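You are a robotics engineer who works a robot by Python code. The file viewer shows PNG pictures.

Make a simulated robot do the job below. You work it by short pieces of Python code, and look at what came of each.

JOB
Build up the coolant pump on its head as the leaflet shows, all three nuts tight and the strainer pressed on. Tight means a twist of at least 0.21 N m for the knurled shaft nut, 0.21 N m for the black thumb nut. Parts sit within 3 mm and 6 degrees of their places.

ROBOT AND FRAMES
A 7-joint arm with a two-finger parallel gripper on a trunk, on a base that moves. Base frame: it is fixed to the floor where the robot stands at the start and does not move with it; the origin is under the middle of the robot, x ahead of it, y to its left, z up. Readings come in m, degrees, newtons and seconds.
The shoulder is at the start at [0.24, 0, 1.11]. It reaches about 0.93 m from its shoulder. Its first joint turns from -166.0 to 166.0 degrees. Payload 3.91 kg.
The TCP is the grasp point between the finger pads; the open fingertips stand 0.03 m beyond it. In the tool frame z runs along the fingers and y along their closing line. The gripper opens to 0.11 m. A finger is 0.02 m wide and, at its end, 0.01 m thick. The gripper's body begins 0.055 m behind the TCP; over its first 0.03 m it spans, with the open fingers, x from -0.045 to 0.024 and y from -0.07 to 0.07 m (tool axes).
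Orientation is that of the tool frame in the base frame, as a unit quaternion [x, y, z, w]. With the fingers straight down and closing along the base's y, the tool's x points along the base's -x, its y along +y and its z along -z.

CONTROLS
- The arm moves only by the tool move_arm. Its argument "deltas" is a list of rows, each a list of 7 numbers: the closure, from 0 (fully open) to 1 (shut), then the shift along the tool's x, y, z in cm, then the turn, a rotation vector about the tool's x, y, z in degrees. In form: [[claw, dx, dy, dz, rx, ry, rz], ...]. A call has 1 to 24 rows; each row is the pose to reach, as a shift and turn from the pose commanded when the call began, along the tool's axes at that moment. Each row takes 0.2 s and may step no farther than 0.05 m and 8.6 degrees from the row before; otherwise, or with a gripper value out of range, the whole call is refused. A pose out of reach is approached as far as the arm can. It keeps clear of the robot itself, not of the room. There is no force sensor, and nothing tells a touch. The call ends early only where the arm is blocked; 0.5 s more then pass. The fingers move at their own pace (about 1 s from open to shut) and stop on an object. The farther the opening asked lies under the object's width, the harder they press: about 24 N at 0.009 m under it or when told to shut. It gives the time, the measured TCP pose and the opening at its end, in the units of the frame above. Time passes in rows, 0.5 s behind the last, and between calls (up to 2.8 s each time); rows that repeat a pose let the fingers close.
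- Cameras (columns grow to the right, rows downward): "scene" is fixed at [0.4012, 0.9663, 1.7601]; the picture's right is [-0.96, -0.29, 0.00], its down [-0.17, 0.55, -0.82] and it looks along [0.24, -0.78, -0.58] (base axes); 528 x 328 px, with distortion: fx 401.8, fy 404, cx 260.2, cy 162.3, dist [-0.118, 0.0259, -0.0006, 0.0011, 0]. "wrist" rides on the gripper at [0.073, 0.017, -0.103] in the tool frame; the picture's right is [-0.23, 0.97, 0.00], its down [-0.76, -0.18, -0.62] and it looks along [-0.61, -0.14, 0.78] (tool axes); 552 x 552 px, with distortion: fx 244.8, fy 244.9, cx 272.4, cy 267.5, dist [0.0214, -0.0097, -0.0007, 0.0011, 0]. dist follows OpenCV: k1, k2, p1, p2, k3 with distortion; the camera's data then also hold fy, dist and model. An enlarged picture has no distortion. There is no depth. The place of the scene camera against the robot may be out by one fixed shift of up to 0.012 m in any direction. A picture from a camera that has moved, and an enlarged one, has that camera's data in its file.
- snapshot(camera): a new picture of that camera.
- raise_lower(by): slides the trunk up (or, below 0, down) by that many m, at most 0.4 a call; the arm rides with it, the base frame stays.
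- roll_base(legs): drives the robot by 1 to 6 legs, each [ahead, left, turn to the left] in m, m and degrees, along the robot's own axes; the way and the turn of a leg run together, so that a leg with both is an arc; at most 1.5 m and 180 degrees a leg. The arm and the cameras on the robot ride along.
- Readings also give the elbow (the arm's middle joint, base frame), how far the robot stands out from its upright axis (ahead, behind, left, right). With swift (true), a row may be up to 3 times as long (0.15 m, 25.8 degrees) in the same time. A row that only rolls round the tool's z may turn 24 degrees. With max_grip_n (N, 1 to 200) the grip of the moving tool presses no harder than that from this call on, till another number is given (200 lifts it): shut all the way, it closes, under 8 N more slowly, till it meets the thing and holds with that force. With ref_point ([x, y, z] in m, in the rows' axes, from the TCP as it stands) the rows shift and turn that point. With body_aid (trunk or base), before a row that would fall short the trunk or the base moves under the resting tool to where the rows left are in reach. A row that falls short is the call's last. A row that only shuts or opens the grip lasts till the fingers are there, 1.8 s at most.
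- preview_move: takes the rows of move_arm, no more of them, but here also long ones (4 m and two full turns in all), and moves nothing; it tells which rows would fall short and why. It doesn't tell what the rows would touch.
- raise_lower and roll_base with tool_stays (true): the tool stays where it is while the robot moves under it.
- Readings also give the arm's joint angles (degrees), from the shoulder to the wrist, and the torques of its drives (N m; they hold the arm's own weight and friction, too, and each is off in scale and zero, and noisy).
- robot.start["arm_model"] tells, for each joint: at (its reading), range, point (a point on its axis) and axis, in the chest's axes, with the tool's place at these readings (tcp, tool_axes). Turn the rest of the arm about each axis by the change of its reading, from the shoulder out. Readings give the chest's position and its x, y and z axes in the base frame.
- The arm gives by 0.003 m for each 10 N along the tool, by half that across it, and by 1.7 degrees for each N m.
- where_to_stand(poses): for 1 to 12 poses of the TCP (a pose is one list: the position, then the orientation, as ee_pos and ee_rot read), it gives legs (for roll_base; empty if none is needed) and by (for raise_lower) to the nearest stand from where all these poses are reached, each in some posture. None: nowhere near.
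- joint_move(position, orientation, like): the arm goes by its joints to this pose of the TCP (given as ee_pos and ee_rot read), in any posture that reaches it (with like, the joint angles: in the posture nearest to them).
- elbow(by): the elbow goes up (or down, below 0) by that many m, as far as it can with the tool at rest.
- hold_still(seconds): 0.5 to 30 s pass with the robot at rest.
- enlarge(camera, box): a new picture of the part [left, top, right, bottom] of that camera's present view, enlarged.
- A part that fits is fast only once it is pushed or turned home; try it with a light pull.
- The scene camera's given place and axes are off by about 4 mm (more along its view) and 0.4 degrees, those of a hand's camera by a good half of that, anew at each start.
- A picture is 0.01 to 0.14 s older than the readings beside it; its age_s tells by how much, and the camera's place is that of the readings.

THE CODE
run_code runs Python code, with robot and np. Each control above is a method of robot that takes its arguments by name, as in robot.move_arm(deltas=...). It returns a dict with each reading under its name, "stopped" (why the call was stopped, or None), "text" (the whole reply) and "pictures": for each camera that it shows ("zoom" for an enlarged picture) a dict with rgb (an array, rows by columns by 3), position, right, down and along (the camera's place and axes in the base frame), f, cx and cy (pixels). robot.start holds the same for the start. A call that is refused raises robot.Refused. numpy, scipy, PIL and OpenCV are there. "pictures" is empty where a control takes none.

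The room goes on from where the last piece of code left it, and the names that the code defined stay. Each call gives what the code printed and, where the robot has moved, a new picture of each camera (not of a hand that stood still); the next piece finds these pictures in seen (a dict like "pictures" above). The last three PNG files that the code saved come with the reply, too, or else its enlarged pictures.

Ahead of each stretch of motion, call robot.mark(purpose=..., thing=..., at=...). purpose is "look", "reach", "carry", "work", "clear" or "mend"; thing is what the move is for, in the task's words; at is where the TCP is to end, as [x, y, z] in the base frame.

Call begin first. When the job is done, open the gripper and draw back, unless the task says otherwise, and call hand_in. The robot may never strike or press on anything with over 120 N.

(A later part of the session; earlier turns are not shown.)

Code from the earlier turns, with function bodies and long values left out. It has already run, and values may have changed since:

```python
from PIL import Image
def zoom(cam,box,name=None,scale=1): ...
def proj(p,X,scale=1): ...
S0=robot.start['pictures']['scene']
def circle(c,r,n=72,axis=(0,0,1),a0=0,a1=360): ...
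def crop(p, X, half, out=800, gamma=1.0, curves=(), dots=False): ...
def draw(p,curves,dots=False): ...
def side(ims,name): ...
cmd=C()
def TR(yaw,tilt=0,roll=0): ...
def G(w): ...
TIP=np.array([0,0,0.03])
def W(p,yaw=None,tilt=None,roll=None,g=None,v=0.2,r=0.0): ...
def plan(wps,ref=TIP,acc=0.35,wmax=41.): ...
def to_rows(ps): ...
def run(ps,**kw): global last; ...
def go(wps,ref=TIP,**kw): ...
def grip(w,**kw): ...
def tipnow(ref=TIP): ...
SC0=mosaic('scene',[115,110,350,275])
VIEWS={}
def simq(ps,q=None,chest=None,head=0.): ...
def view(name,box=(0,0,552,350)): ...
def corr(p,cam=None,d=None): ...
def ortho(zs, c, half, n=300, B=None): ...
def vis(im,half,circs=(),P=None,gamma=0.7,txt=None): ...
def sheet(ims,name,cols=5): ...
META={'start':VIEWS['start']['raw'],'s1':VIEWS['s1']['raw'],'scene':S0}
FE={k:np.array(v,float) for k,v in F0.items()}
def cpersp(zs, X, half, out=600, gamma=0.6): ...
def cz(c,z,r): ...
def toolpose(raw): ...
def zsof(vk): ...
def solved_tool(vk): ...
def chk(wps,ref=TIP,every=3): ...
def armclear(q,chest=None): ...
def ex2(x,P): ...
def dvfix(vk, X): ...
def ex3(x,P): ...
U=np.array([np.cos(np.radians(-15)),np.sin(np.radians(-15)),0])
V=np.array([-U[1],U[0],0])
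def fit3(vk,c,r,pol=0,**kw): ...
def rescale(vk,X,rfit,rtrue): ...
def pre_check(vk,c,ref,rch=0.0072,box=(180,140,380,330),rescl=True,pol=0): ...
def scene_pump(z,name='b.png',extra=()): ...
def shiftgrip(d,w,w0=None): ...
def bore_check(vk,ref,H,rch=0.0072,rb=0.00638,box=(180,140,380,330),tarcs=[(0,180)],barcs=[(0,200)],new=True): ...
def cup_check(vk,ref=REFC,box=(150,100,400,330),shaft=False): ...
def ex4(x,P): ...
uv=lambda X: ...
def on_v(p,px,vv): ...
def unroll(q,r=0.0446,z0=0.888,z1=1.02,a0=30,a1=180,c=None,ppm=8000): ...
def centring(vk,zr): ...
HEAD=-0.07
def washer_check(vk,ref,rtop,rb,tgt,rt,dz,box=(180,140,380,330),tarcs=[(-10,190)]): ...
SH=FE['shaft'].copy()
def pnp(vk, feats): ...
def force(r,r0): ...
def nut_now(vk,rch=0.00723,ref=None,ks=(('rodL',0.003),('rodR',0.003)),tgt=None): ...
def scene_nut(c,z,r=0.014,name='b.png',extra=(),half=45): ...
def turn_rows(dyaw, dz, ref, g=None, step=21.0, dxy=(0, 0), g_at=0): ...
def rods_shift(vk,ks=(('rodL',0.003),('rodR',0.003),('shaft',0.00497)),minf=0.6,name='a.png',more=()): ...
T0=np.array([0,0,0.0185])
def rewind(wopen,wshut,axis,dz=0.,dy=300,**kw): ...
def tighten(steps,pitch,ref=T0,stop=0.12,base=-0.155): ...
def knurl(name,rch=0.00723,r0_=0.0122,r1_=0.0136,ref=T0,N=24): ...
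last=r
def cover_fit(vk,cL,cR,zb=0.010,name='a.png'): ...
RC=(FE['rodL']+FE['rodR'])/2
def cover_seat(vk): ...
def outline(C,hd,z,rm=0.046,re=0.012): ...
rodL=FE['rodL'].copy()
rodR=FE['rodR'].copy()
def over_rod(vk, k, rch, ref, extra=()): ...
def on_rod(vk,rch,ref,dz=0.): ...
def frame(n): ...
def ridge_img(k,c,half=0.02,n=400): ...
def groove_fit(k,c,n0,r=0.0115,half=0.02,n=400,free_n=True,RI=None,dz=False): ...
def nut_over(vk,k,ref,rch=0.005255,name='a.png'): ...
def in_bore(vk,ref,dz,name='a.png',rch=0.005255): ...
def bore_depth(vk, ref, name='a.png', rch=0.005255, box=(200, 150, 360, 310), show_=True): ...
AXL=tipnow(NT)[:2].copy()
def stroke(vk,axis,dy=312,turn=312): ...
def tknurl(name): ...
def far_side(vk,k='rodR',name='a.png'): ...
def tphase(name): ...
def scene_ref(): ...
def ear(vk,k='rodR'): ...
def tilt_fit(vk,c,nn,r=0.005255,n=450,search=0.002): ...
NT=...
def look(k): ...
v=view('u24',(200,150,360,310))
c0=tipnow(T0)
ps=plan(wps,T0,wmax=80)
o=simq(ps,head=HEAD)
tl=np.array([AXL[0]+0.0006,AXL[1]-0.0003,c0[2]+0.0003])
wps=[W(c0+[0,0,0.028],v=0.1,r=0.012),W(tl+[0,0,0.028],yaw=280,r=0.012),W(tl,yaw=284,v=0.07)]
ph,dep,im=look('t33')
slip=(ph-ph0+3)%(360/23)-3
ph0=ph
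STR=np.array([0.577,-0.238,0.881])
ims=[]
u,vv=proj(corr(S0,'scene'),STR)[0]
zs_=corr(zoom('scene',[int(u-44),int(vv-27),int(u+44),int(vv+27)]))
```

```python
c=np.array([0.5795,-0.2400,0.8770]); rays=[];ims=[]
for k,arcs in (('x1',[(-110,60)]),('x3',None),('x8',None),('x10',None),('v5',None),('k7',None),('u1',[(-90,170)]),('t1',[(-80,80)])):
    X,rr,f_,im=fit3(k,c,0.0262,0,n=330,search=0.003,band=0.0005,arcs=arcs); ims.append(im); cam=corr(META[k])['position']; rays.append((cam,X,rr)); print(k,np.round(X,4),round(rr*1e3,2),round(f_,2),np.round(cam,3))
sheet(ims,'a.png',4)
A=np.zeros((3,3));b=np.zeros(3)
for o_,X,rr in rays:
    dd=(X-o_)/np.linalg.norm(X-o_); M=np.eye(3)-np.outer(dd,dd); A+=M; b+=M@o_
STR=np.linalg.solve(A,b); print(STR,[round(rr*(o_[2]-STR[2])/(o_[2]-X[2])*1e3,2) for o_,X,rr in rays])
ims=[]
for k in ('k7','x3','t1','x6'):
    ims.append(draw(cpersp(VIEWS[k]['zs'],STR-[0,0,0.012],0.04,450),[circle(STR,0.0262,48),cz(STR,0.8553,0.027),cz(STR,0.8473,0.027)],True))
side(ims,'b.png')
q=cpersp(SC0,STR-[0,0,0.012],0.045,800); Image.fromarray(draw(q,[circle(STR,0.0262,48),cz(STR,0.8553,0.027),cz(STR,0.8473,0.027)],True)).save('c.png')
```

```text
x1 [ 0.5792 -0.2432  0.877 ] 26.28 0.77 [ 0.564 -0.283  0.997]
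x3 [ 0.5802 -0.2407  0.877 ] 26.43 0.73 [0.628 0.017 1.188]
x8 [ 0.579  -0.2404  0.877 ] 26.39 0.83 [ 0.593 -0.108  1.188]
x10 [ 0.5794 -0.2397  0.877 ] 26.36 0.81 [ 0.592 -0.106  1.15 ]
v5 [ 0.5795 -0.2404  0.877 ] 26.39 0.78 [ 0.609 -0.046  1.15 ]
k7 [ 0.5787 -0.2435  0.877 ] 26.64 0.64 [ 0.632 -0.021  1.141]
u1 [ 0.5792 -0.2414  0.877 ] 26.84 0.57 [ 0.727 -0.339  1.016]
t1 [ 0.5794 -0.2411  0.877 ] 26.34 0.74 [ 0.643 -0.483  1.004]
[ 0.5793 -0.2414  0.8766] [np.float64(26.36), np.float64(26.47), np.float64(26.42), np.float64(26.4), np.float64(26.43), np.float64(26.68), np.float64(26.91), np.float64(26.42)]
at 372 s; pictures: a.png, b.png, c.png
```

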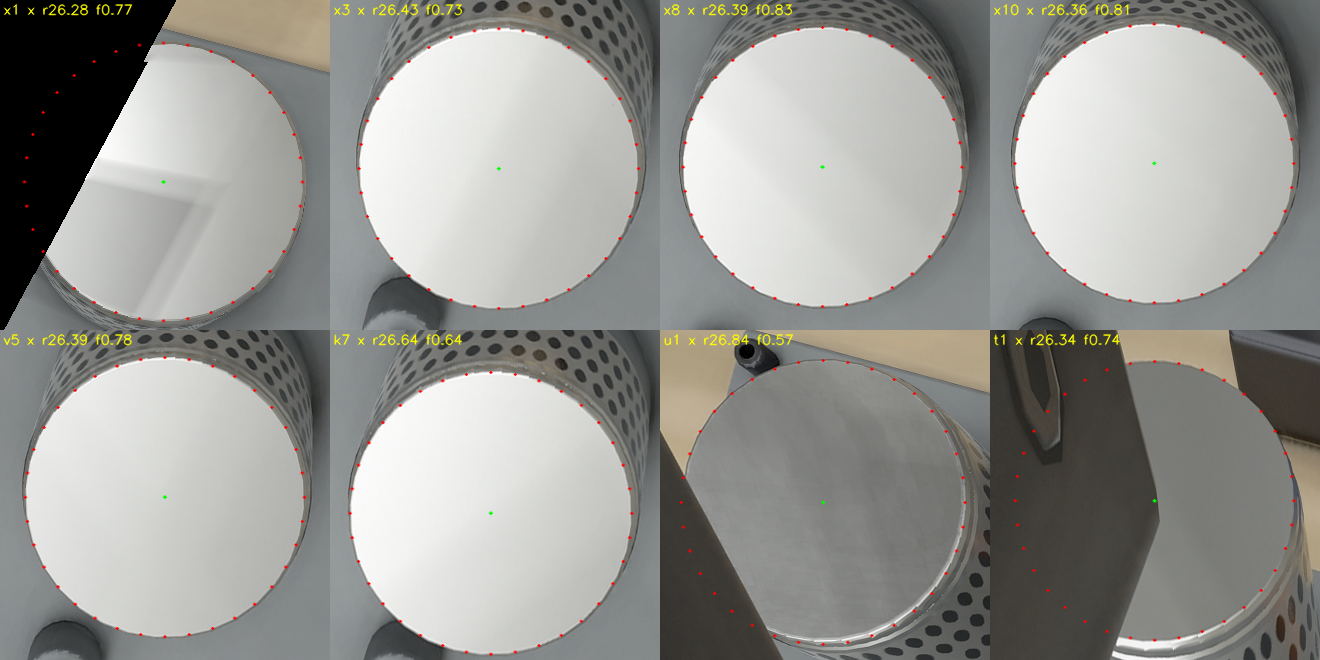

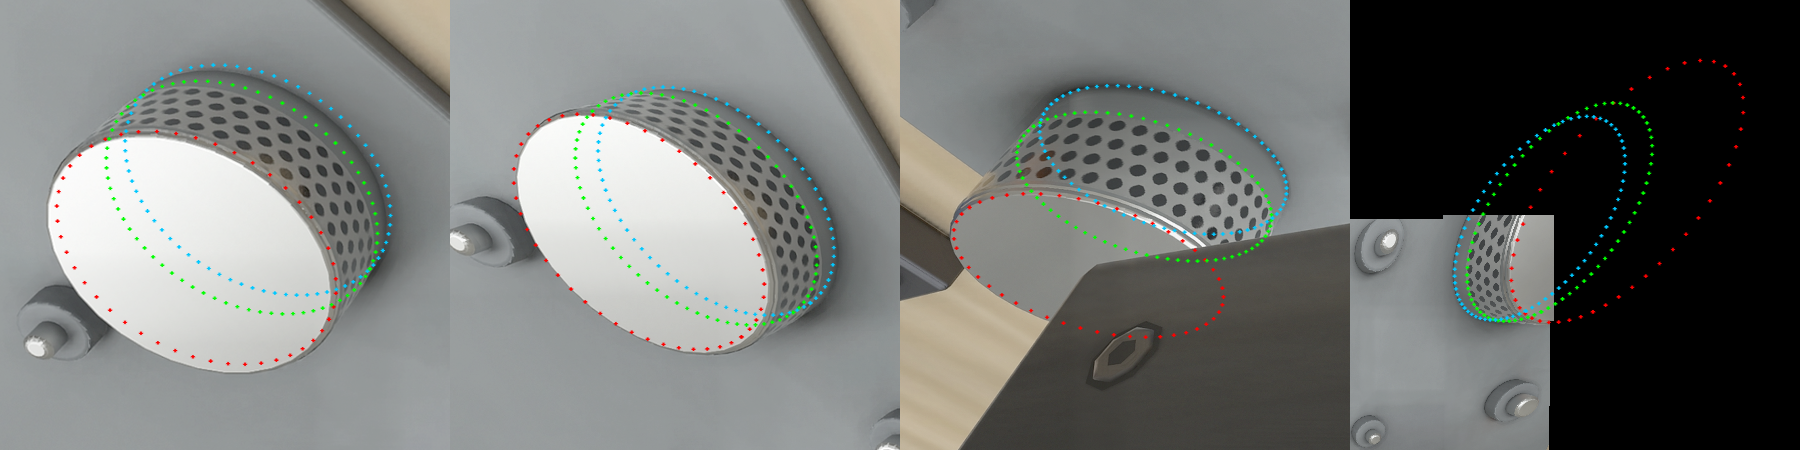

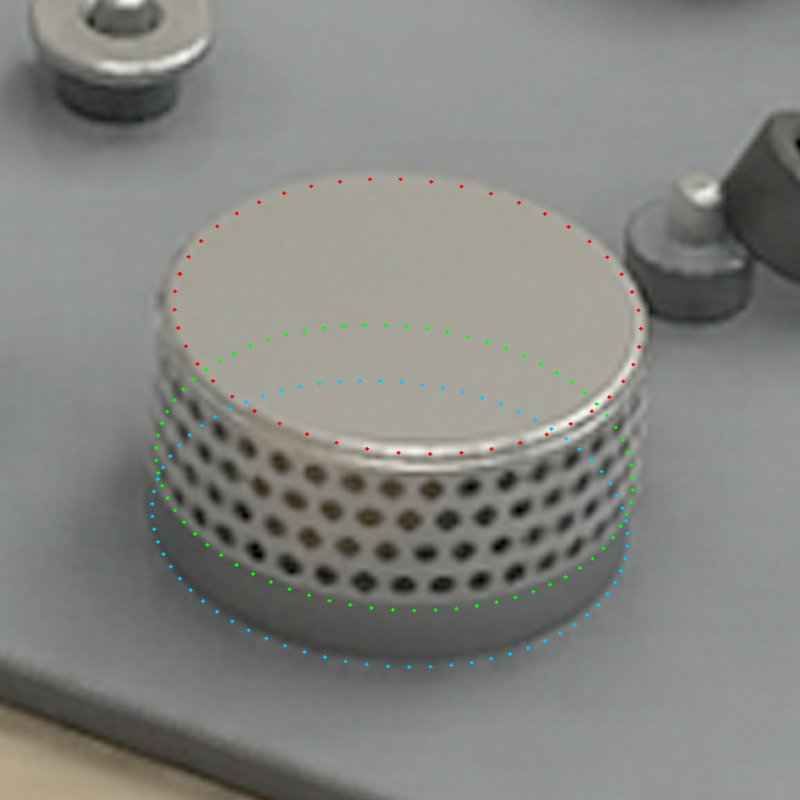

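```python
robot.mark(purpose='clear',thing='black thumb nut',at=[float(rodL[0]),float(rodL[1]),1.085])
grip(0.042)
v=view('t34'); META['t34']=v['raw']; ims=[]; P_={}
for kk,c,r_ in [('nutL',np.array([*rodL[:2],1.0378]),0.005255),('nutR',np.array([*rodR[:2],1.0378]),0.005255),('shaftnut',FE['shaft']+[0,0,0.0008],0.00723),('boss',np.array([*RC[:2],1.0292]),0.020)]:
    Y,r2,f2,i2=fit3('t34',c,r_,0,n=350,search=0.003,band=0.0002); ims.append(i2); P_[kk]=Y; print('  ',kk,np.round((Y-c)*1e3,2),round(r2*1e3,3),round(f2,2))
side(ims,'a.png')
STR=np.array([0.5793,-0.2414,0.8772]); REFT=np.array([0,0,0.009])
c0=tipnow(REFT)
wps=[W(c0+[0,0,0.035],v=0.12,r=0.02),W(np.r_[(RC-0.13*V-0.03*U)[:2],1.085],yaw=240,g=G(0.075),r=0.06),W(STR+[0,0,0.11],yaw=255,r=0.04),W(STR+[0,0,0.031],v=0.13)]
ps=plan(wps,REFT); o=simq(ps,head=HEAD)
for (p_,a,g),(q,e) in zip(ps,o):
    x=p_+TR(*a)@TIP; print(np.round([(x-RC)@U,(x-RC)@V,x[2]],3),round(a[0]),np.round(q),np.round(e,3),round(armclear(q),3))
print(robot.preview_move(deltas=to_rows(ps))['text'])
```

```text
t 372.8 tcp [ 0.693  -0.0178  1.0553] err mm [ 2.  -0.9 -0.6] deg [-0.02  0.11  0.01] open 0.0416 stopped None
   q [-61.5, 97.4, 80.3, 113.7, 79.2, 95.8, 102.6] elbow [0.4497, 0.25, 1.2174] chest z 1.164 tau [-0.3, 13.88, -10.07, -1.96, -0.01, -0.14, -0.13]
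   nutL [-0.21  1.01  0.  ] 5.271 0.92
   nutR [0.14 1.41 0.  ] 5.097 0.29
   shaftnut [-0.29  1.25  0.  ] 7.203 0.98
   boss [-0.74  0.69  0.  ] 19.837 0.66
[-0.001  0.064  1.032] 204 [-62.  98.  79. 113.  78.  96. 103.] [0.45  0.248 1.22 ] 0.231
[-0.001  0.062  1.051] 204 [-61.  99.  78. 113.  76.  98. 102.] [0.45  0.246 1.23 ] 0.248
[-0.005  0.034  1.061] 210 [-59. 101.  77. 114.  74.  97.  93.] [0.459 0.237 1.241] 0.258
[-0.011 -0.004  1.062] 217 [-56. 103.  77. 117.  73.  96.  80.] [0.473 0.224 1.25 ] 0.262
[-0.017 -0.042  1.063] 224 [-53. 104.  77. 119.  71.  94.  68.] [0.488 0.207 1.261] 0.264
[-0.023 -0.08   1.063] 231 [-49. 106.  78. 120.  70.  92.  55.] [0.503 0.186 1.273] 0.264
[-0.029 -0.116  1.054] 238 [-44. 108.  79. 122.  69.  89.  43.] [0.518 0.164 1.282] 0.259
[-0.037 -0.145  1.031] 245 [-40. 109.  83. 124.  71.  85.  31.] [0.532 0.144 1.283] 0.244
[-0.044 -0.164  0.999] 250 [-37. 108.  87. 126.  74.  82.  22.] [0.544 0.13  1.277] 0.221
[-0.049 -0.176  0.967] 254 [-34. 107.  92. 127.  78.  78.  15.] [0.555 0.118 1.266] 0.199
[-0.051 -0.181  0.938] 255 [-33. 105.  96. 127.  81.  76.  12.] [0.562 0.111 1.254] 0.178
[-0.051 -0.182  0.913] 255 [-32. 103. 100. 127.  85.  74.  11.] [0.567 0.108 1.242] 0.158
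[-0.051 -0.182  0.894] 255 [-31. 102. 102. 127.  88.  73.  11.] [0.571 0.105 1.232] 0.144
[-0.051 -0.182  0.887] 255 [-31. 102. 103. 127.  88.  73.  10.] [0.572 0.104 1.228] 0.139
every row is in reach
at 373 s; pictures: scene, wrist, a.png
```

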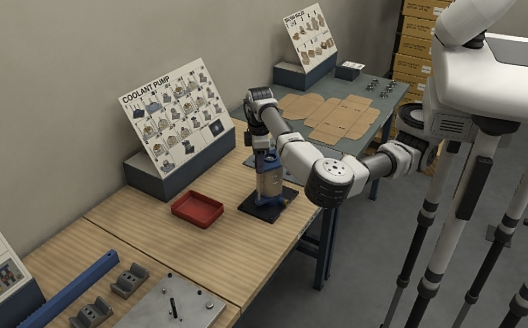

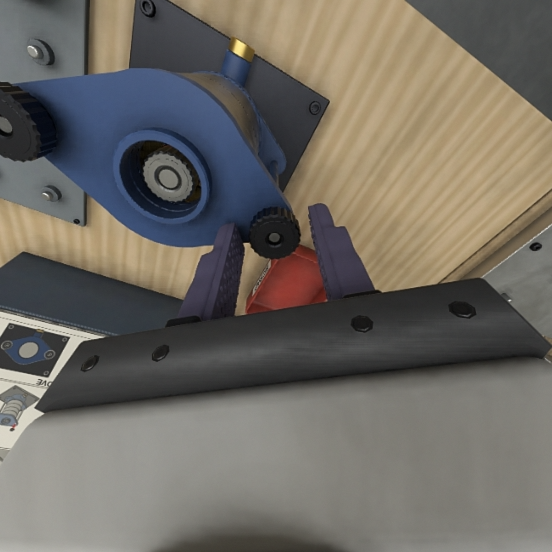

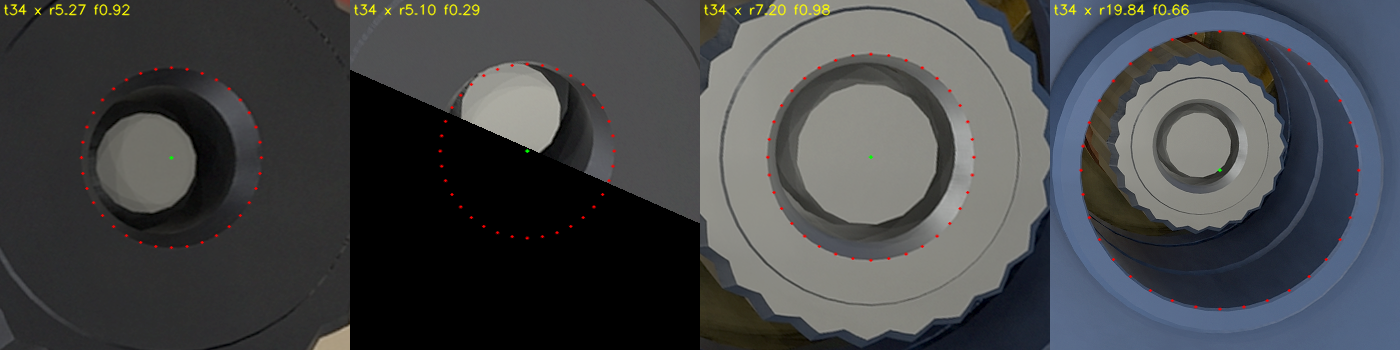

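```python
BOSS=np.array([RC[0]-0.00045,RC[1]-0.0004,1.0292])
robot.mark(purpose='reach',thing='strainer',at=[float(STR[0]),float(STR[1]),0.886])
run(ps); print('clear',armclear(np.array(last['joint angles'])))
v=view('g1'); META['g1']=v['raw']; p,R=toolpose(v['raw'])
X,rr,f_,im=fit3('g1',STR,0.0264,0,n=500,search=0.003,band=0.0004); Xs=rescale('g1',X,rr,0.0264)
print(X,rr,f_,'in tool',R.T@(X-p)*1e3,'by size',R.T@(Xs-p)*1e3)
side([im,draw(cpersp(v['zs'],STR-[0,0,0.012],0.045,500),[cz(X,0.8473,0.0275),cz(X,0.8553,0.0275)],True)],'a.png')
SF=scene_ref(); Image.fromarray(crop(SF,[*SH[:2],1.02],150,900,0.7)['rgb']).save('b.png')
```

```text
t 376.0 tcp [ 0.5796 -0.2425  0.918 ] err mm [ 0.3 -1.1  0.8] deg [ 0.02  0.16 -0.11] open 0.0748 stopped None
   q [-30.6, 101.1, 103.1, 126.6, 88.5, 73.0, 10.7] elbow [0.575, 0.1045, 1.2285] chest z 1.164 tau [-0.24, 12.94, -9.25, -1.05, 0.07, -0.25, -0.18]
clear 0.13780900694355738
[ 0.5787 -0.241   0.8772] 0.026503041282320023 0.6888888888888889 in tool [-0.2422  0.6925 39.9552] by size [ 0.0378  0.7525 39.4121]
at 376 s; pictures: scene, wrist, a.png, b.png
```

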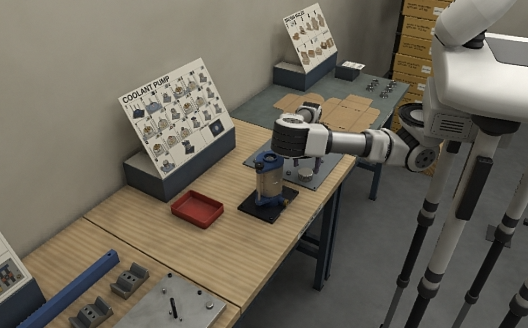

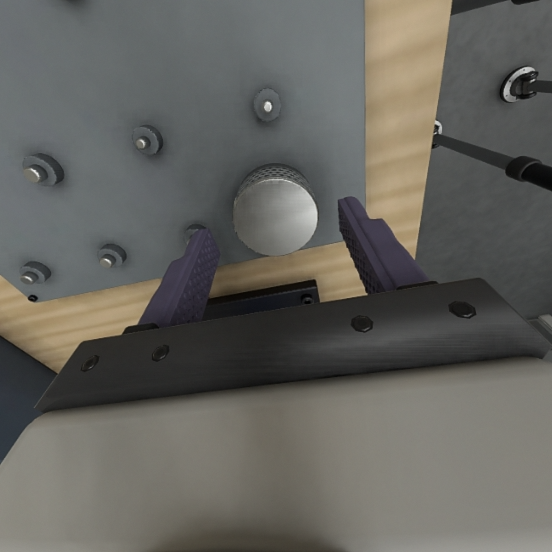

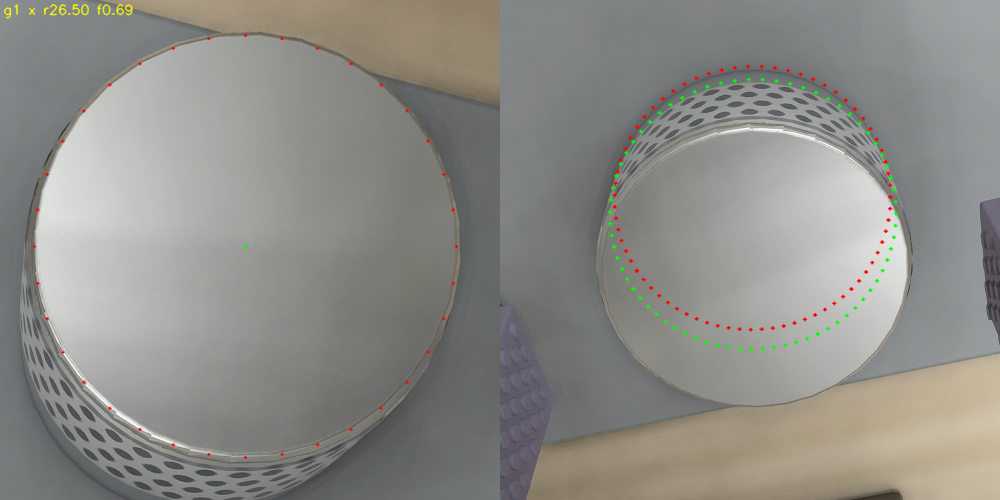

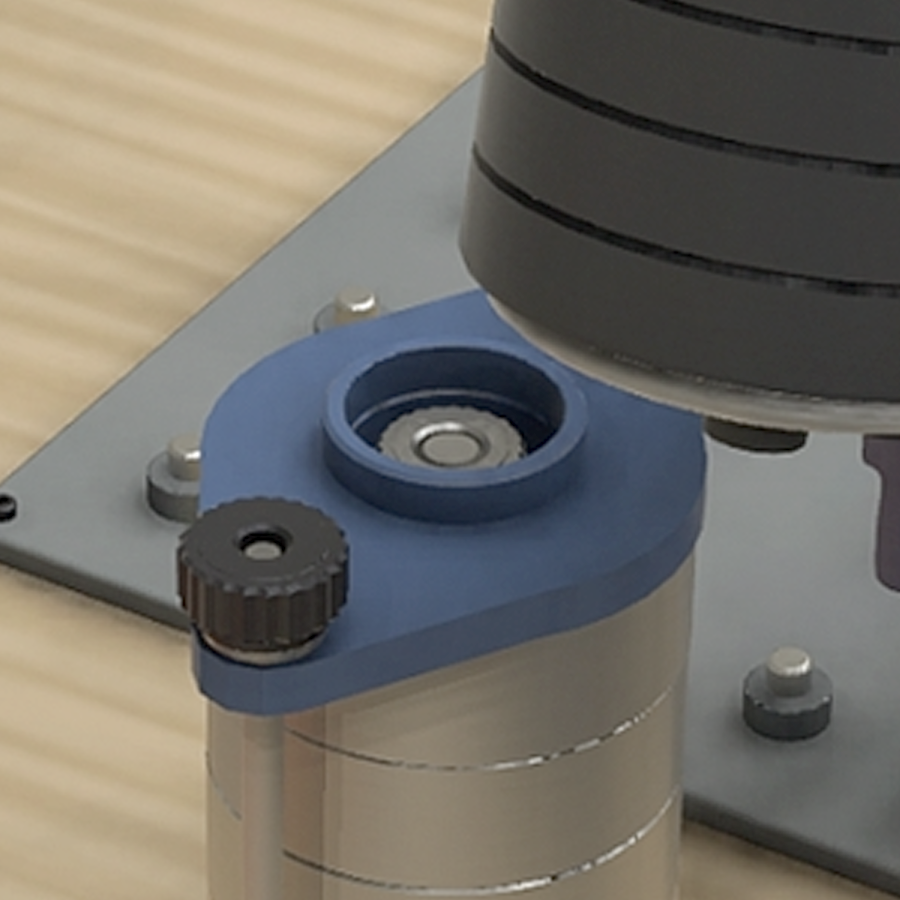

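```python
REFT=np.array([0,0,0.014])
d=R.T@((X+Xs)/2-p)-np.array([0,0.0001,0.0143]); c=tipnow(REFT)+cmd.R@d
go([W(c,g=G(0.066),v=0.07)],REFT)
grip(0.044)
v=view('g2',(150,110,400,330)); META['g2']=v['raw']; p,R=toolpose(v['raw'])
X,rr,f_,im=fit3('g2',p+R@REFT,0.0264,0,n=500,search=0.003,band=0.0004,arcs=[(25,125),(205,305)]); Xs=rescale('g2',X,rr,0.0265); inh=R.T@(Xs-p)
print(rr,f_,'in tool',R.T@(X-p)*1e3,'by size',inh*1e3)
side([im,cpersp(v['zs'],X,0.045,500)['rgb']],'b.png')
c1=tipnow(REFT); hov=BOSS+[0,0,0.030+0.012]
wps=[W(c1+[0,0,0.03],v=0.08,r=0.012),W(np.r_[(RC-0.165*V-0.04*U)[:2],1.10],r=0.07),W(np.r_[(RC-0.03*V)[:2],1.092],r=0.02),W(hov,v=0.1)]
ps=plan(wps,REFT)
for (p_,a,g) in ps:
    x=p_+TR(*a)@np.array([0,0,0.044]); print(np.round([(x-RC)@U,(x-RC)@V,x[2]],3),end=' ')
if 0.051<last['opening']<0.057:
    robot.mark(purpose='carry',thing='strainer',at=[float(BOSS[0]),float(BOSS[1]),1.06])
    run(ps); v=view('g3'); META['g3']=v['raw']
    SG=scene_ref(); Image.fromarray(crop(SG,[*SH[:2],1.04],150,900,0.7)['rgb']).save('c.png')
    u,vv=proj(corr(S0,'scene'),STR)[0]; zs_=corr(zoom('scene',[int(u-44),int(vv-27),int(u+44),int(vv+27)]))
    side([cpersp(v['zs'],STR-[0,0,0.02],0.04,500)['rgb'],cpersp(v['zs'],BOSS+[0,0,0.02],0.06,500)['rgb']],'a.png')
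```

```text
t 377.1 tcp [ 0.578  -0.2429  0.8909] err mm [-0.7 -1.8 -0.9] deg [-0.05  0.25  0.3 ] open 0.0665 stopped None
   q [-29.8, 99.2, 106.4, 126.2, 92.0, 71.4, 9.3] elbow [0.5793, 0.1015, 1.2116] chest z 1.164 tau [-0.46, 13.75, -9.29, -0.25, -0.02, -0.17, -0.16]
t 377.9 tcp [ 0.5781 -0.2429  0.891 ] err mm [-0.6 -1.8 -0.8] deg [-0.05  0.25  0.3 ] open 0.0534 stopped None
   q [-29.8, 99.2, 106.4, 126.2, 92.0, 71.4, 9.3] elbow [0.5793, 0.1015, 1.2116] chest z 1.164 tau [-0.2, 13.2, -9.04, -0.52, -0.09, -0.17, -0.13]
0.02629085027578013 0.7941176470588235 in tool [ 0.0408 -0.0504 13.9996] by size [-0.5299 -0.1791 14.9045]
[-0.051 -0.181  0.854] [-0.051 -0.181  0.87 ] [-0.05  -0.18   0.896] [-0.048 -0.177  0.933] [-0.046 -0.173  0.971] [-0.043 -0.17   1.01 ] [-0.038 -0.156  1.045] [-0.028 -0.124  1.064] [-0.017 -0.087  1.065] [-0.006 -0.05   1.063] [-0.    -0.022  1.055] [-0.    -0.006  1.045] [-0.    -0.001  1.041] t 380.9 tcp [ 0.6761 -0.0804  1.0833] err mm [ 1.2 -0.8 -1.9] deg [-0.05  0.25  0.14] open 0.0533 stopped None
   q [-55.4, 103.7, 79.5, 115.3, 73.1, 93.5, 43.0] elbow [0.4775, 0.2166, 1.2566] chest z 1.1663 tau [-0.52, 13.83, -9.93, -3.13, -0.05, -0.12, -0.15]
at 381 s; pictures: scene, wrist, b.png, c.png, a.png
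```

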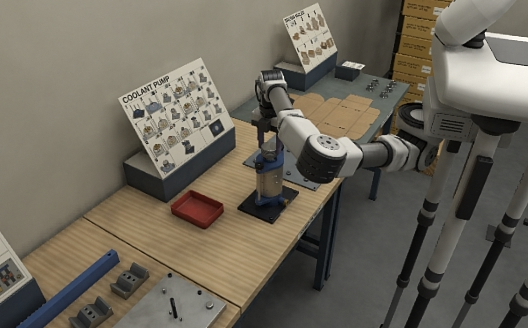

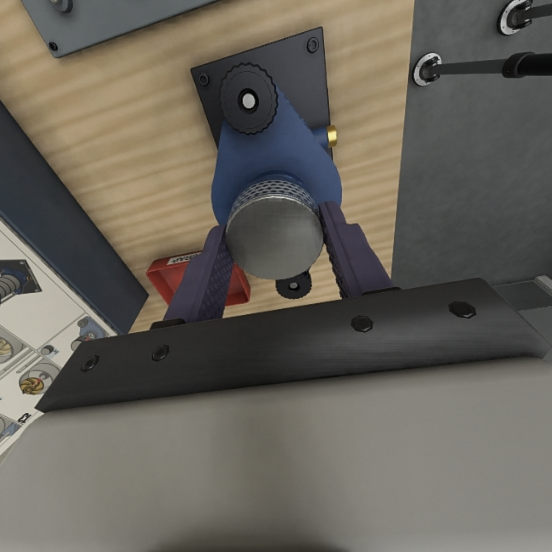

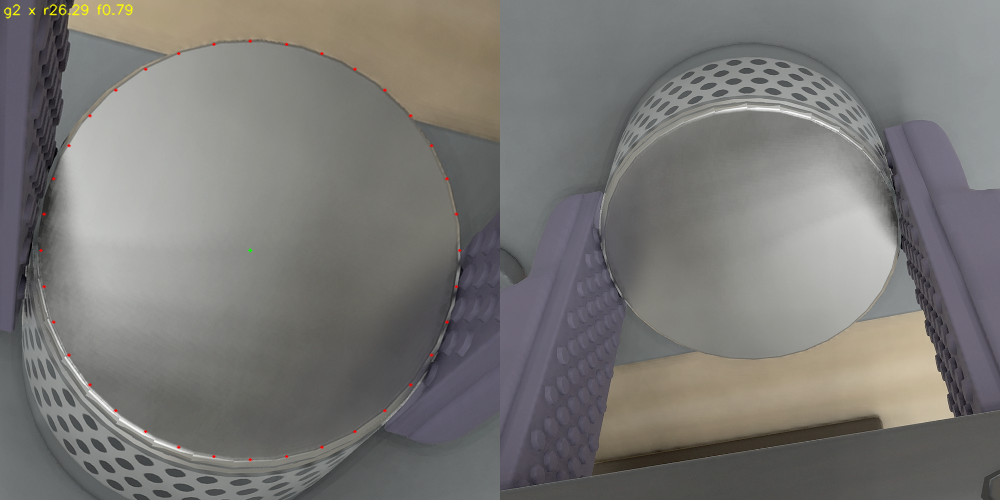

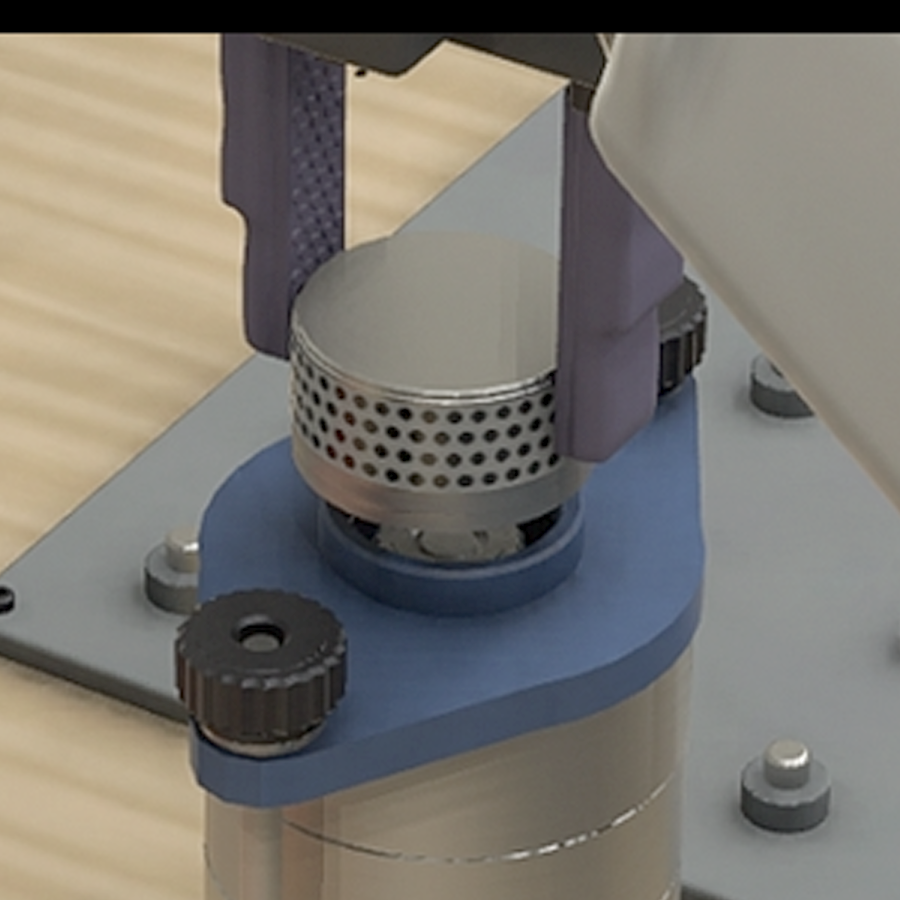

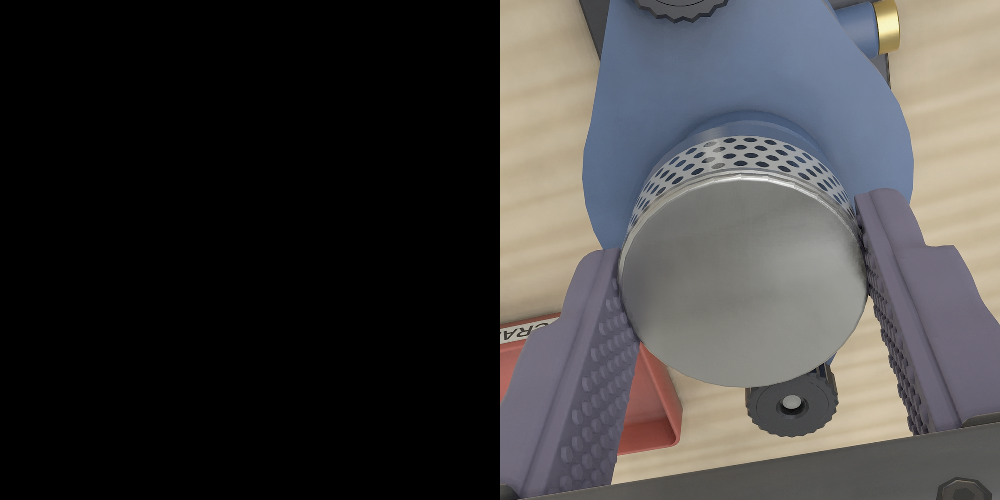

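```python
def strainer_fit(vk,ref,name='a.png'):
    p,R=toolpose(META[vk]); cam=corr(META[vk])['position']; ims=[]; Pn=[]
    for c in (np.array([*rodL[:2],1.0378]),np.array([*rodR[:2],1.0378])):
        Y,r2,f2,i2=fit3(vk,c,0.005255,0,n=350,search=0.003,band=0.0002); ims.append(i2); Pn.append((c,Y)); print('   nut',np.round((Y-c)*1e3,2),round(r2*1e3,3),round(f2,2))
    good=[x for x in Pn if np.linalg.norm(x[0]-x[1])<0.004]
    s=0.128/np.linalg.norm(Pn[0][1]-Pn[1][1]); A_=[cam+(y-cam)*s for c,y in Pn]; M=(A_[0]+A_[1])/2; Bs=M+BOSS-np.array([*RC[:2],1.0378])
    X,rr,f_,im=fit3(vk,p+R@ref,0.0263,0,n=500,search=0.002,band=0.0003,arcs=[(25,125),(205,305)]); ims.append(im)
    print('   scale',round(s,4),'boss',np.round(Bs,4),'strainer top',np.round(X,4),'r',round(rr*1e3,2),round(f_,2),'in tool',np.round(R.T@(X-p)*1e3,2),'boss - top',np.round((Bs-X)*1e3,2),'tool z',R[:,2])
    side(ims,name); return X,Bs,R,rr
X,Bs,R,rr=strainer_fit('g3',np.array([0,0,0.0142]))
Xb=X+R[:,2]*0.030
Image.fromarray(draw(cpersp(VIEWS['g3']['zs'],X-[0,0,0.015],0.04,1000),[circle(X,0.0263,60),circle(Xb,0.0268,60),cz(Bs,Bs[2]-0.010,0.024)],True)).save('b.png')
off=BOSS-Bs
Image.fromarray(draw(crop(SG,[*SH[:2],1.045],80,1000,0.7),[circle(X+off,0.0263,60),circle(Xb+off,0.0268,60),cz(BOSS,1.0192,0.024),cz(BOSS,1.0282,0.024)],True)).save('c.png')
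```

```text
nut [-0.12  0.11  0.  ] 5.279 0.86
   nut [-0.13 -0.37  0.  ] 5.267 1.0
   scale 0.9974 boss [ 0.6747 -0.0799  1.0296] strainer top [ 0.6766 -0.0804  1.0699] r 26.35 0.69 in tool [-0.14 -0.02 14.2 ] boss - top [ -1.87   0.46 -40.31] tool z [-0.0063  0.0001 -1.    ]
at 381 s; pictures: a.png, b.png, c.png
```

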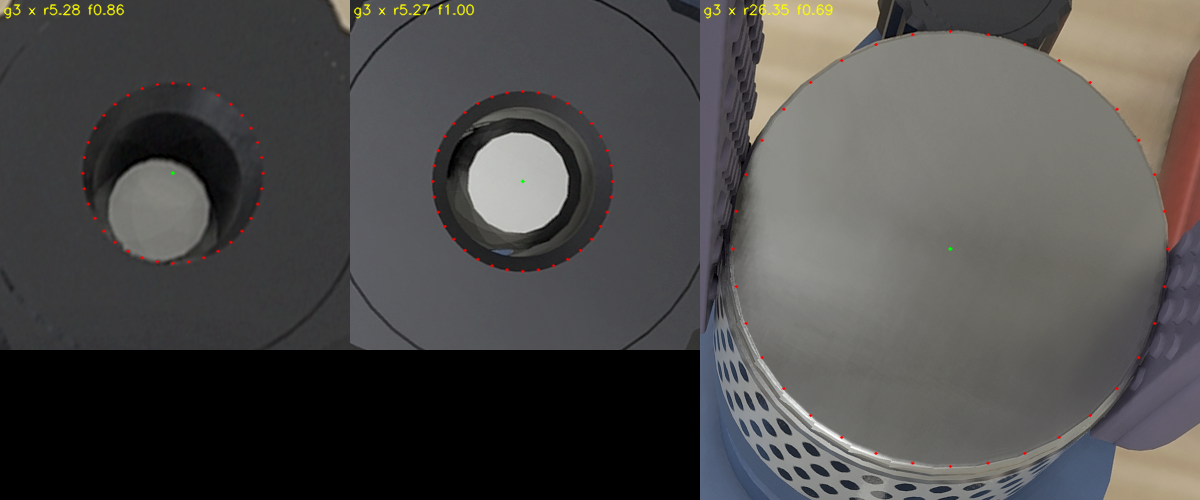

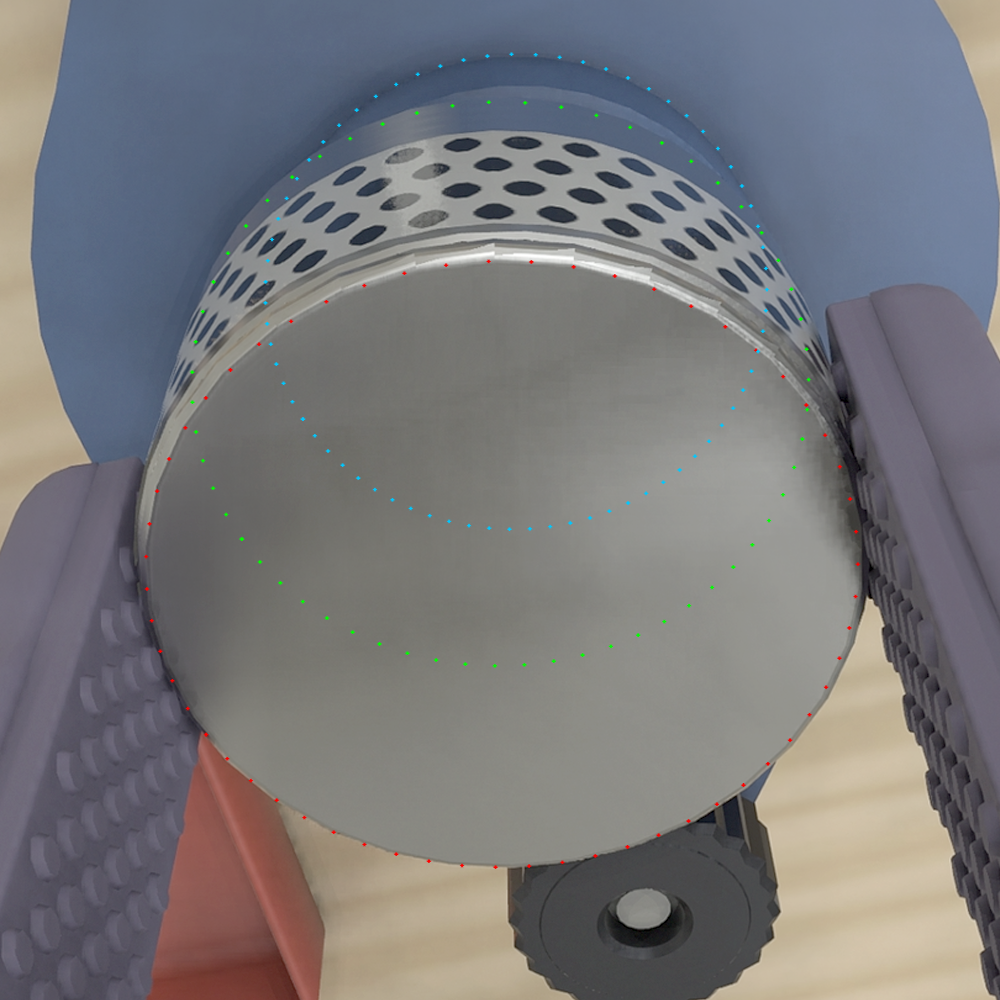

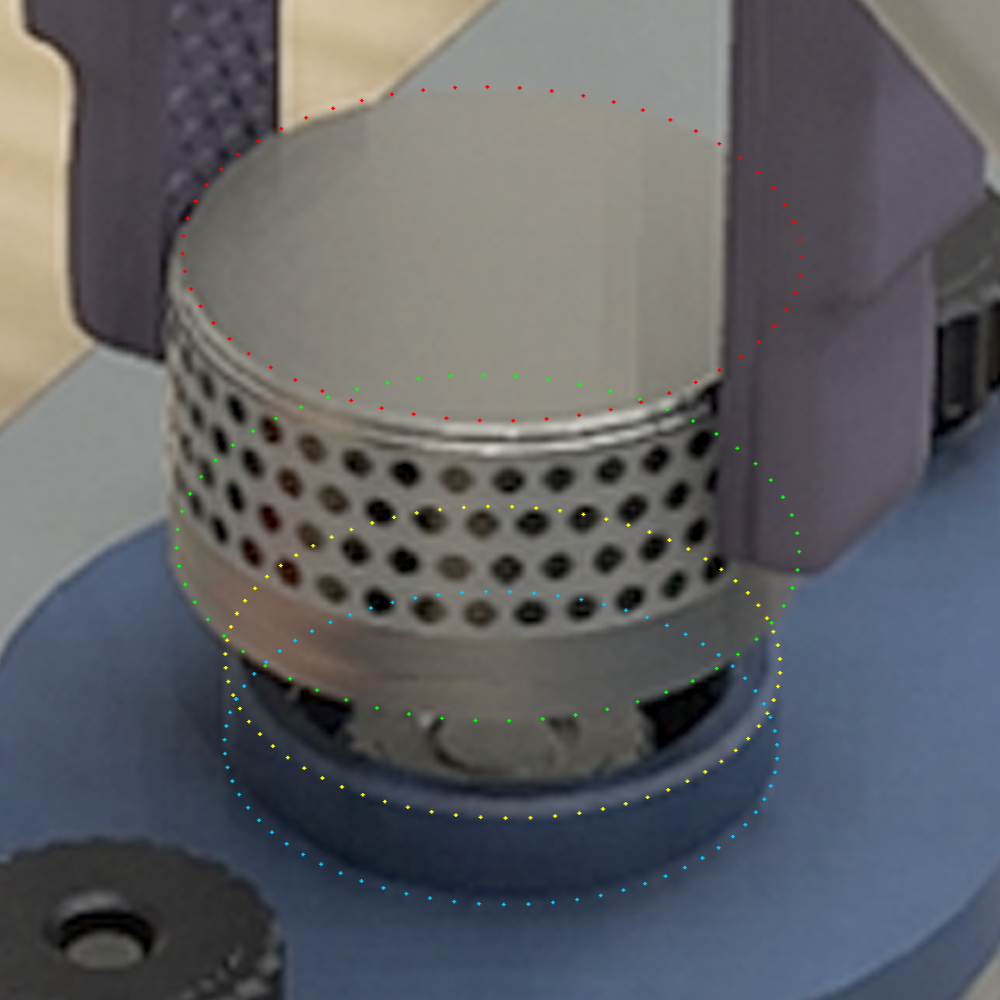

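```python
r0=last; ent=tipnow(REFT)+np.array([-0.0017,0.00045,-0.0103])   # command at which the collar is level with the boss's top
go([W(ent+[0,0,0.004],v=0.04,r=0.002),W(ent+[0,0,-0.003],v=0.015)],REFT); force(last,r0)
v=view('g4'); META['g4']=v['raw']; X,Bs,R,rr=strainer_fit('g4',np.array([0,0,0.0142]))
SG=scene_ref(); Image.fromarray(crop(SG,[*SH[:2],1.035],80,800,0.7)['rgb']).save('c.png')
```

```text
t 382.1 tcp [ 0.6733 -0.0799  1.0734] err mm [ 0.1 -0.7  1.5] deg [-0.02 -0.16  0.3 ] open 0.0533 stopped None
   q [-55.8, 102.9, 80.6, 116.5, 74.3, 92.5, 42.6] elbow [0.4743, 0.2219, 1.2521] chest z 1.1663 tau [-0.71, 12.79, -8.8, -2.18, -0.05, -0.03, -0.11]
   hand pushes with F [-0.8  0.3 -3.7] tau7 0.04
   nut [-0.35  1.14  0.  ] 5.294 0.8
   nut [-0.53  0.59  0.  ] 5.262 0.99
   scale 0.9966 boss [ 0.6743 -0.079   1.0297] strainer top [ 0.6737 -0.0785  1.058 ] r 26.42 0.79 in tool [-0.19  0.04 14.2 ] boss - top [  0.68  -0.5  -28.37] tool z [-0.0016  0.0013 -1.    ]
at 382 s; pictures: scene, wrist, a.png, c.png
```

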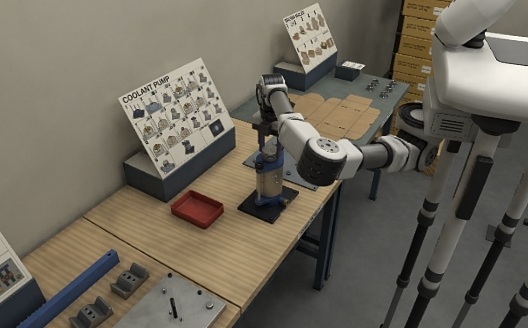

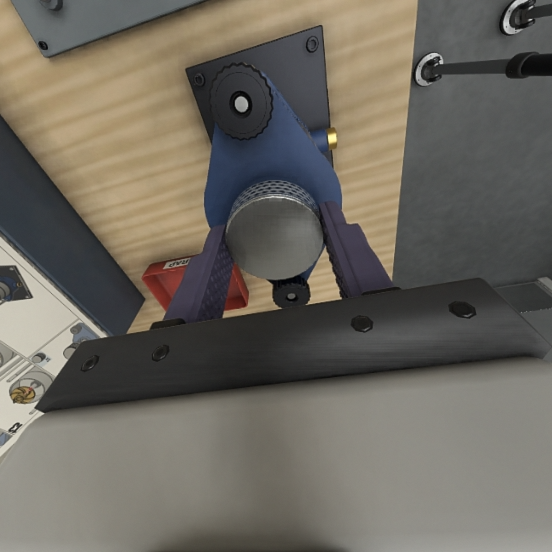

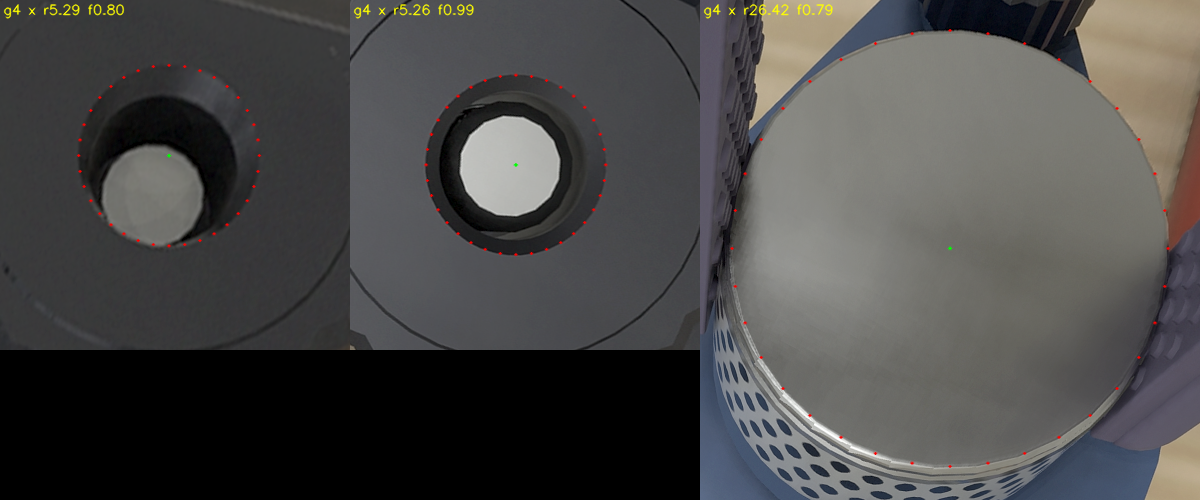

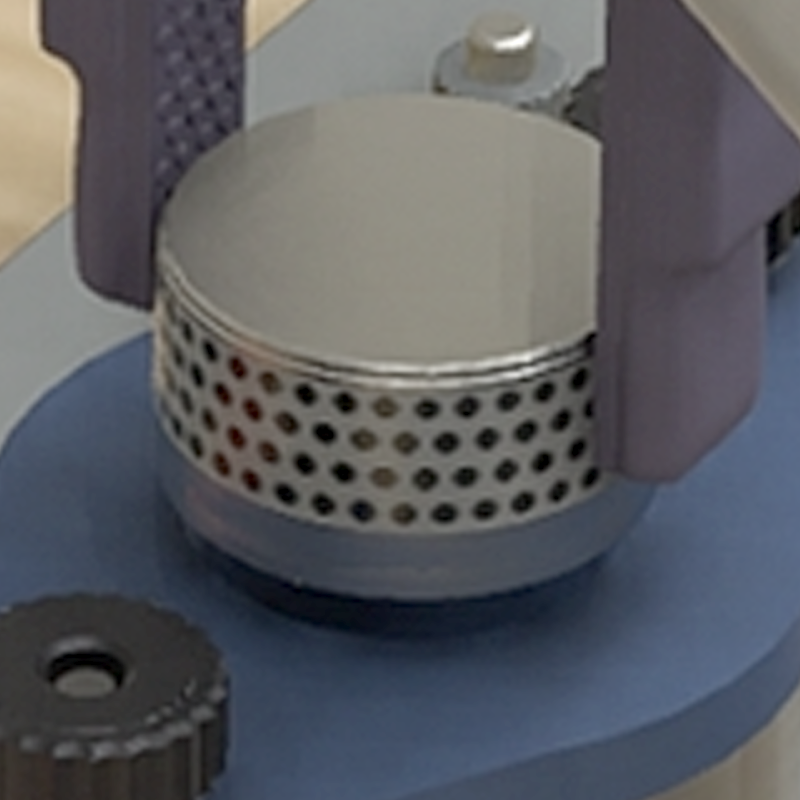

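```python
robot.mark(purpose='work',thing='strainer',at=[float(BOSS[0]),float(BOSS[1]),1.063])
ent=ent+np.array([0.0007,-0.0005,0])
go([W(ent+[0,0,-0.0036],v=0.005),W(ent+[0,0,-0.012],v=0.012)],REFT); force(last,r0)
v=view('g5'); META['g5']=v['raw']; X,Bs,R,rr=strainer_fit('g5',np.array([0,0,0.0142]))
SG=scene_ref(); Image.fromarray(crop(SG,[*SH[:2],1.035],80,800,0.7)['rgb']).save('c.png')
```

```text
t 383.3 tcp [ 0.6743 -0.0806  1.0633] err mm [ 0.4 -0.9  0.4] deg [0.02 0.16 0.37] open 0.0533 stopped None
   q [-55.6, 102.3, 81.6, 116.6, 75.2, 91.9, 42.4] elbow [0.4785, 0.2201, 1.2495] chest z 1.1664 tau [0.23, 12.35, -8.27, -1.93, -0.1, -0.25, -0.15]
   hand pushes with F [-0.5 -1.4 -5.7] tau7 0.0
   nut [-0.35 -0.73  0.  ] 5.223 0.43
   nut [-0.36 -0.62  0.  ] 5.242 0.98
   scale 1.0019 boss [ 0.6746 -0.0802  1.029 ] strainer top [ 0.6748 -0.0803  1.0488] r 26.38 0.82 in tool [-0.16 -0.02 14.2 ] boss - top [ -0.24   0.08 -19.84] tool z [-0.0048  0.0011 -1.    ]
at 383 s; pictures: scene, wrist, a.png, c.png
```

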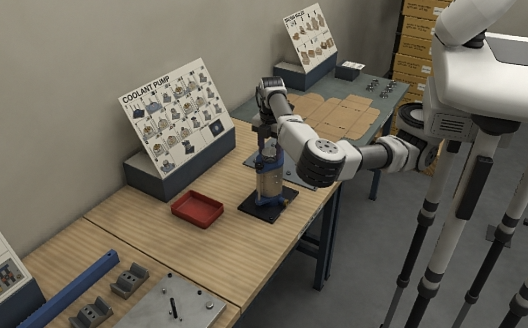

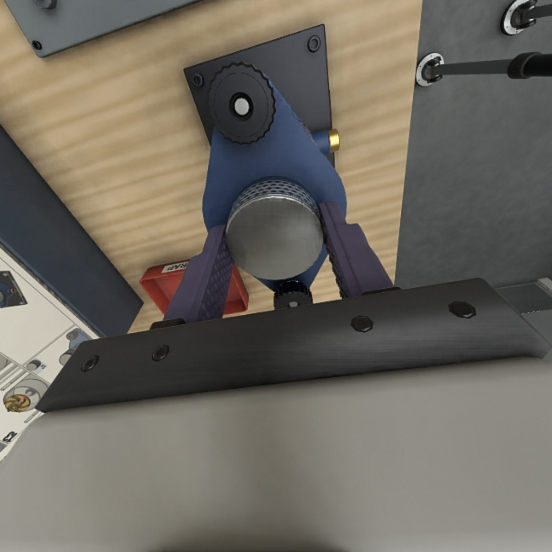

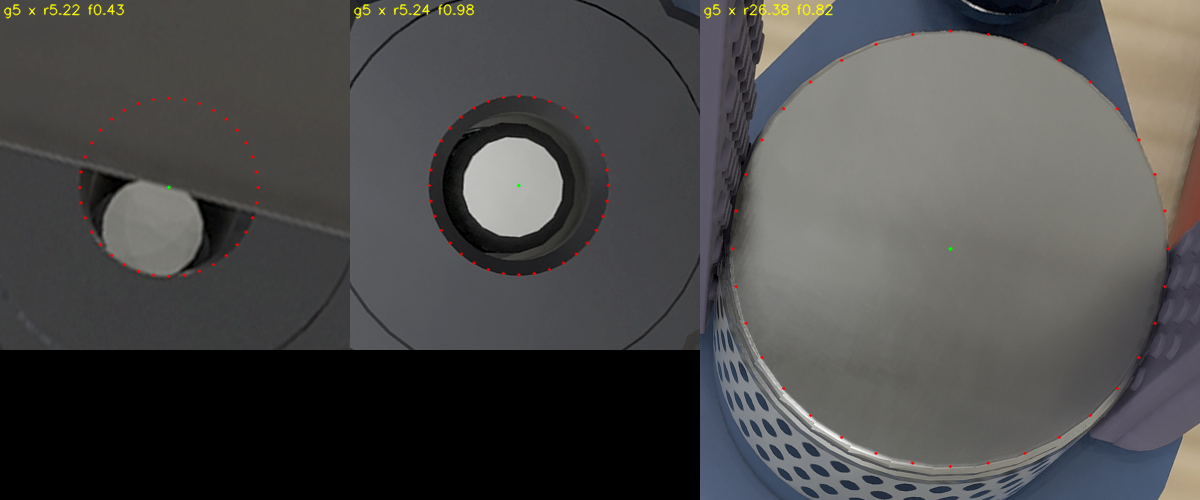

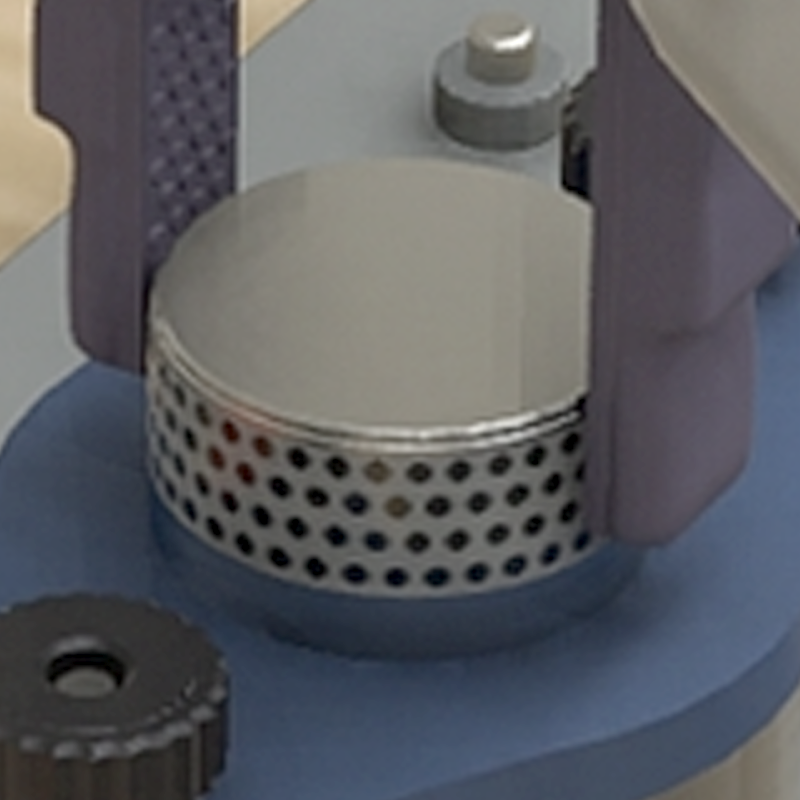

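```python
go([W(ent+[0,0,-0.0165],v=0.012)],REFT); force(last,r0)
v=view('g6'); META['g6']=v['raw']; X,Bs,R,rr=strainer_fit('g6',np.array([0,0,0.0142])); S6=scene_ref()
go([W(ent+[0,0,-0.0086],v=0.015)],REFT); force(last,r0)
v=view('g7'); META['g7']=v['raw']; X,Bs,R,rr=strainer_fit('g7',np.array([0,0,0.0142])); S7=scene_ref()
side([crop(S6,[*SH[:2],1.035],80,700,0.7)['rgb'],crop(S7,[*SH[:2],1.035],80,700,0.7)['rgb']],'c.png')
```

```text
t 384.2 tcp [ 0.6743 -0.0806  1.0633] err mm [ 0.4 -0.9  4.9] deg [0.09 0.07 0.37] open 0.0533 stopped None
   q [-55.5, 102.3, 81.7, 116.5, 75.2, 91.9, 42.5] elbow [0.4785, 0.2201, 1.2495] chest z 1.1667 tau [-0.09, 10.01, -4.74, -0.66, 0.0, -0.49, -0.18]
   hand pushes with F [ -0.2  -1.7 -16.3] tau7 -0.03
   nut [-0.37 -0.77  0.  ] 5.247 0.53
   nut [-0.37 -0.61  0.  ] 5.239 0.96
   scale 1.0022 boss [ 0.6746 -0.0802  1.0289] strainer top [ 0.6748 -0.0803  1.0487] r 26.39 0.82 in tool [-0.17 -0.03 14.2 ] boss - top [ -0.21   0.1  -19.79] tool z [-0.0043  0.001  -1.    ]
t 385.0 tcp [ 0.6743 -0.0808  1.0633] err mm [ 0.4 -1.1 -3. ] deg [0.09 0.07 0.37] open 0.0533 stopped None
   q [-55.6, 102.4, 81.6, 116.7, 75.1, 91.9, 42.4] elbow [0.4765, 0.2231, 1.2464] chest z 1.1659 tau [-0.75, 15.16, -11.97, -2.97, -0.03, -0.2, -0.13]
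   hand pushes with F [-0.5 -0.1  5.3] tau7 0.02
   nut [-0.32 -0.76  0.  ] 5.23 0.6
   nut [-0.31 -0.6   0.  ] 5.239 0.94
   scale 1.0022 boss [ 0.6747 -0.0802  1.0289] strainer top [ 0.6748 -0.0804  1.0488] r 26.39 0.81 in tool [-0.21 -0.01 14.2 ] boss - top [ -0.17   0.2  -19.89] tool z [-0.0042  0.0008 -1.    ]
at 385 s; pictures: scene, wrist, a.png, c.png
```

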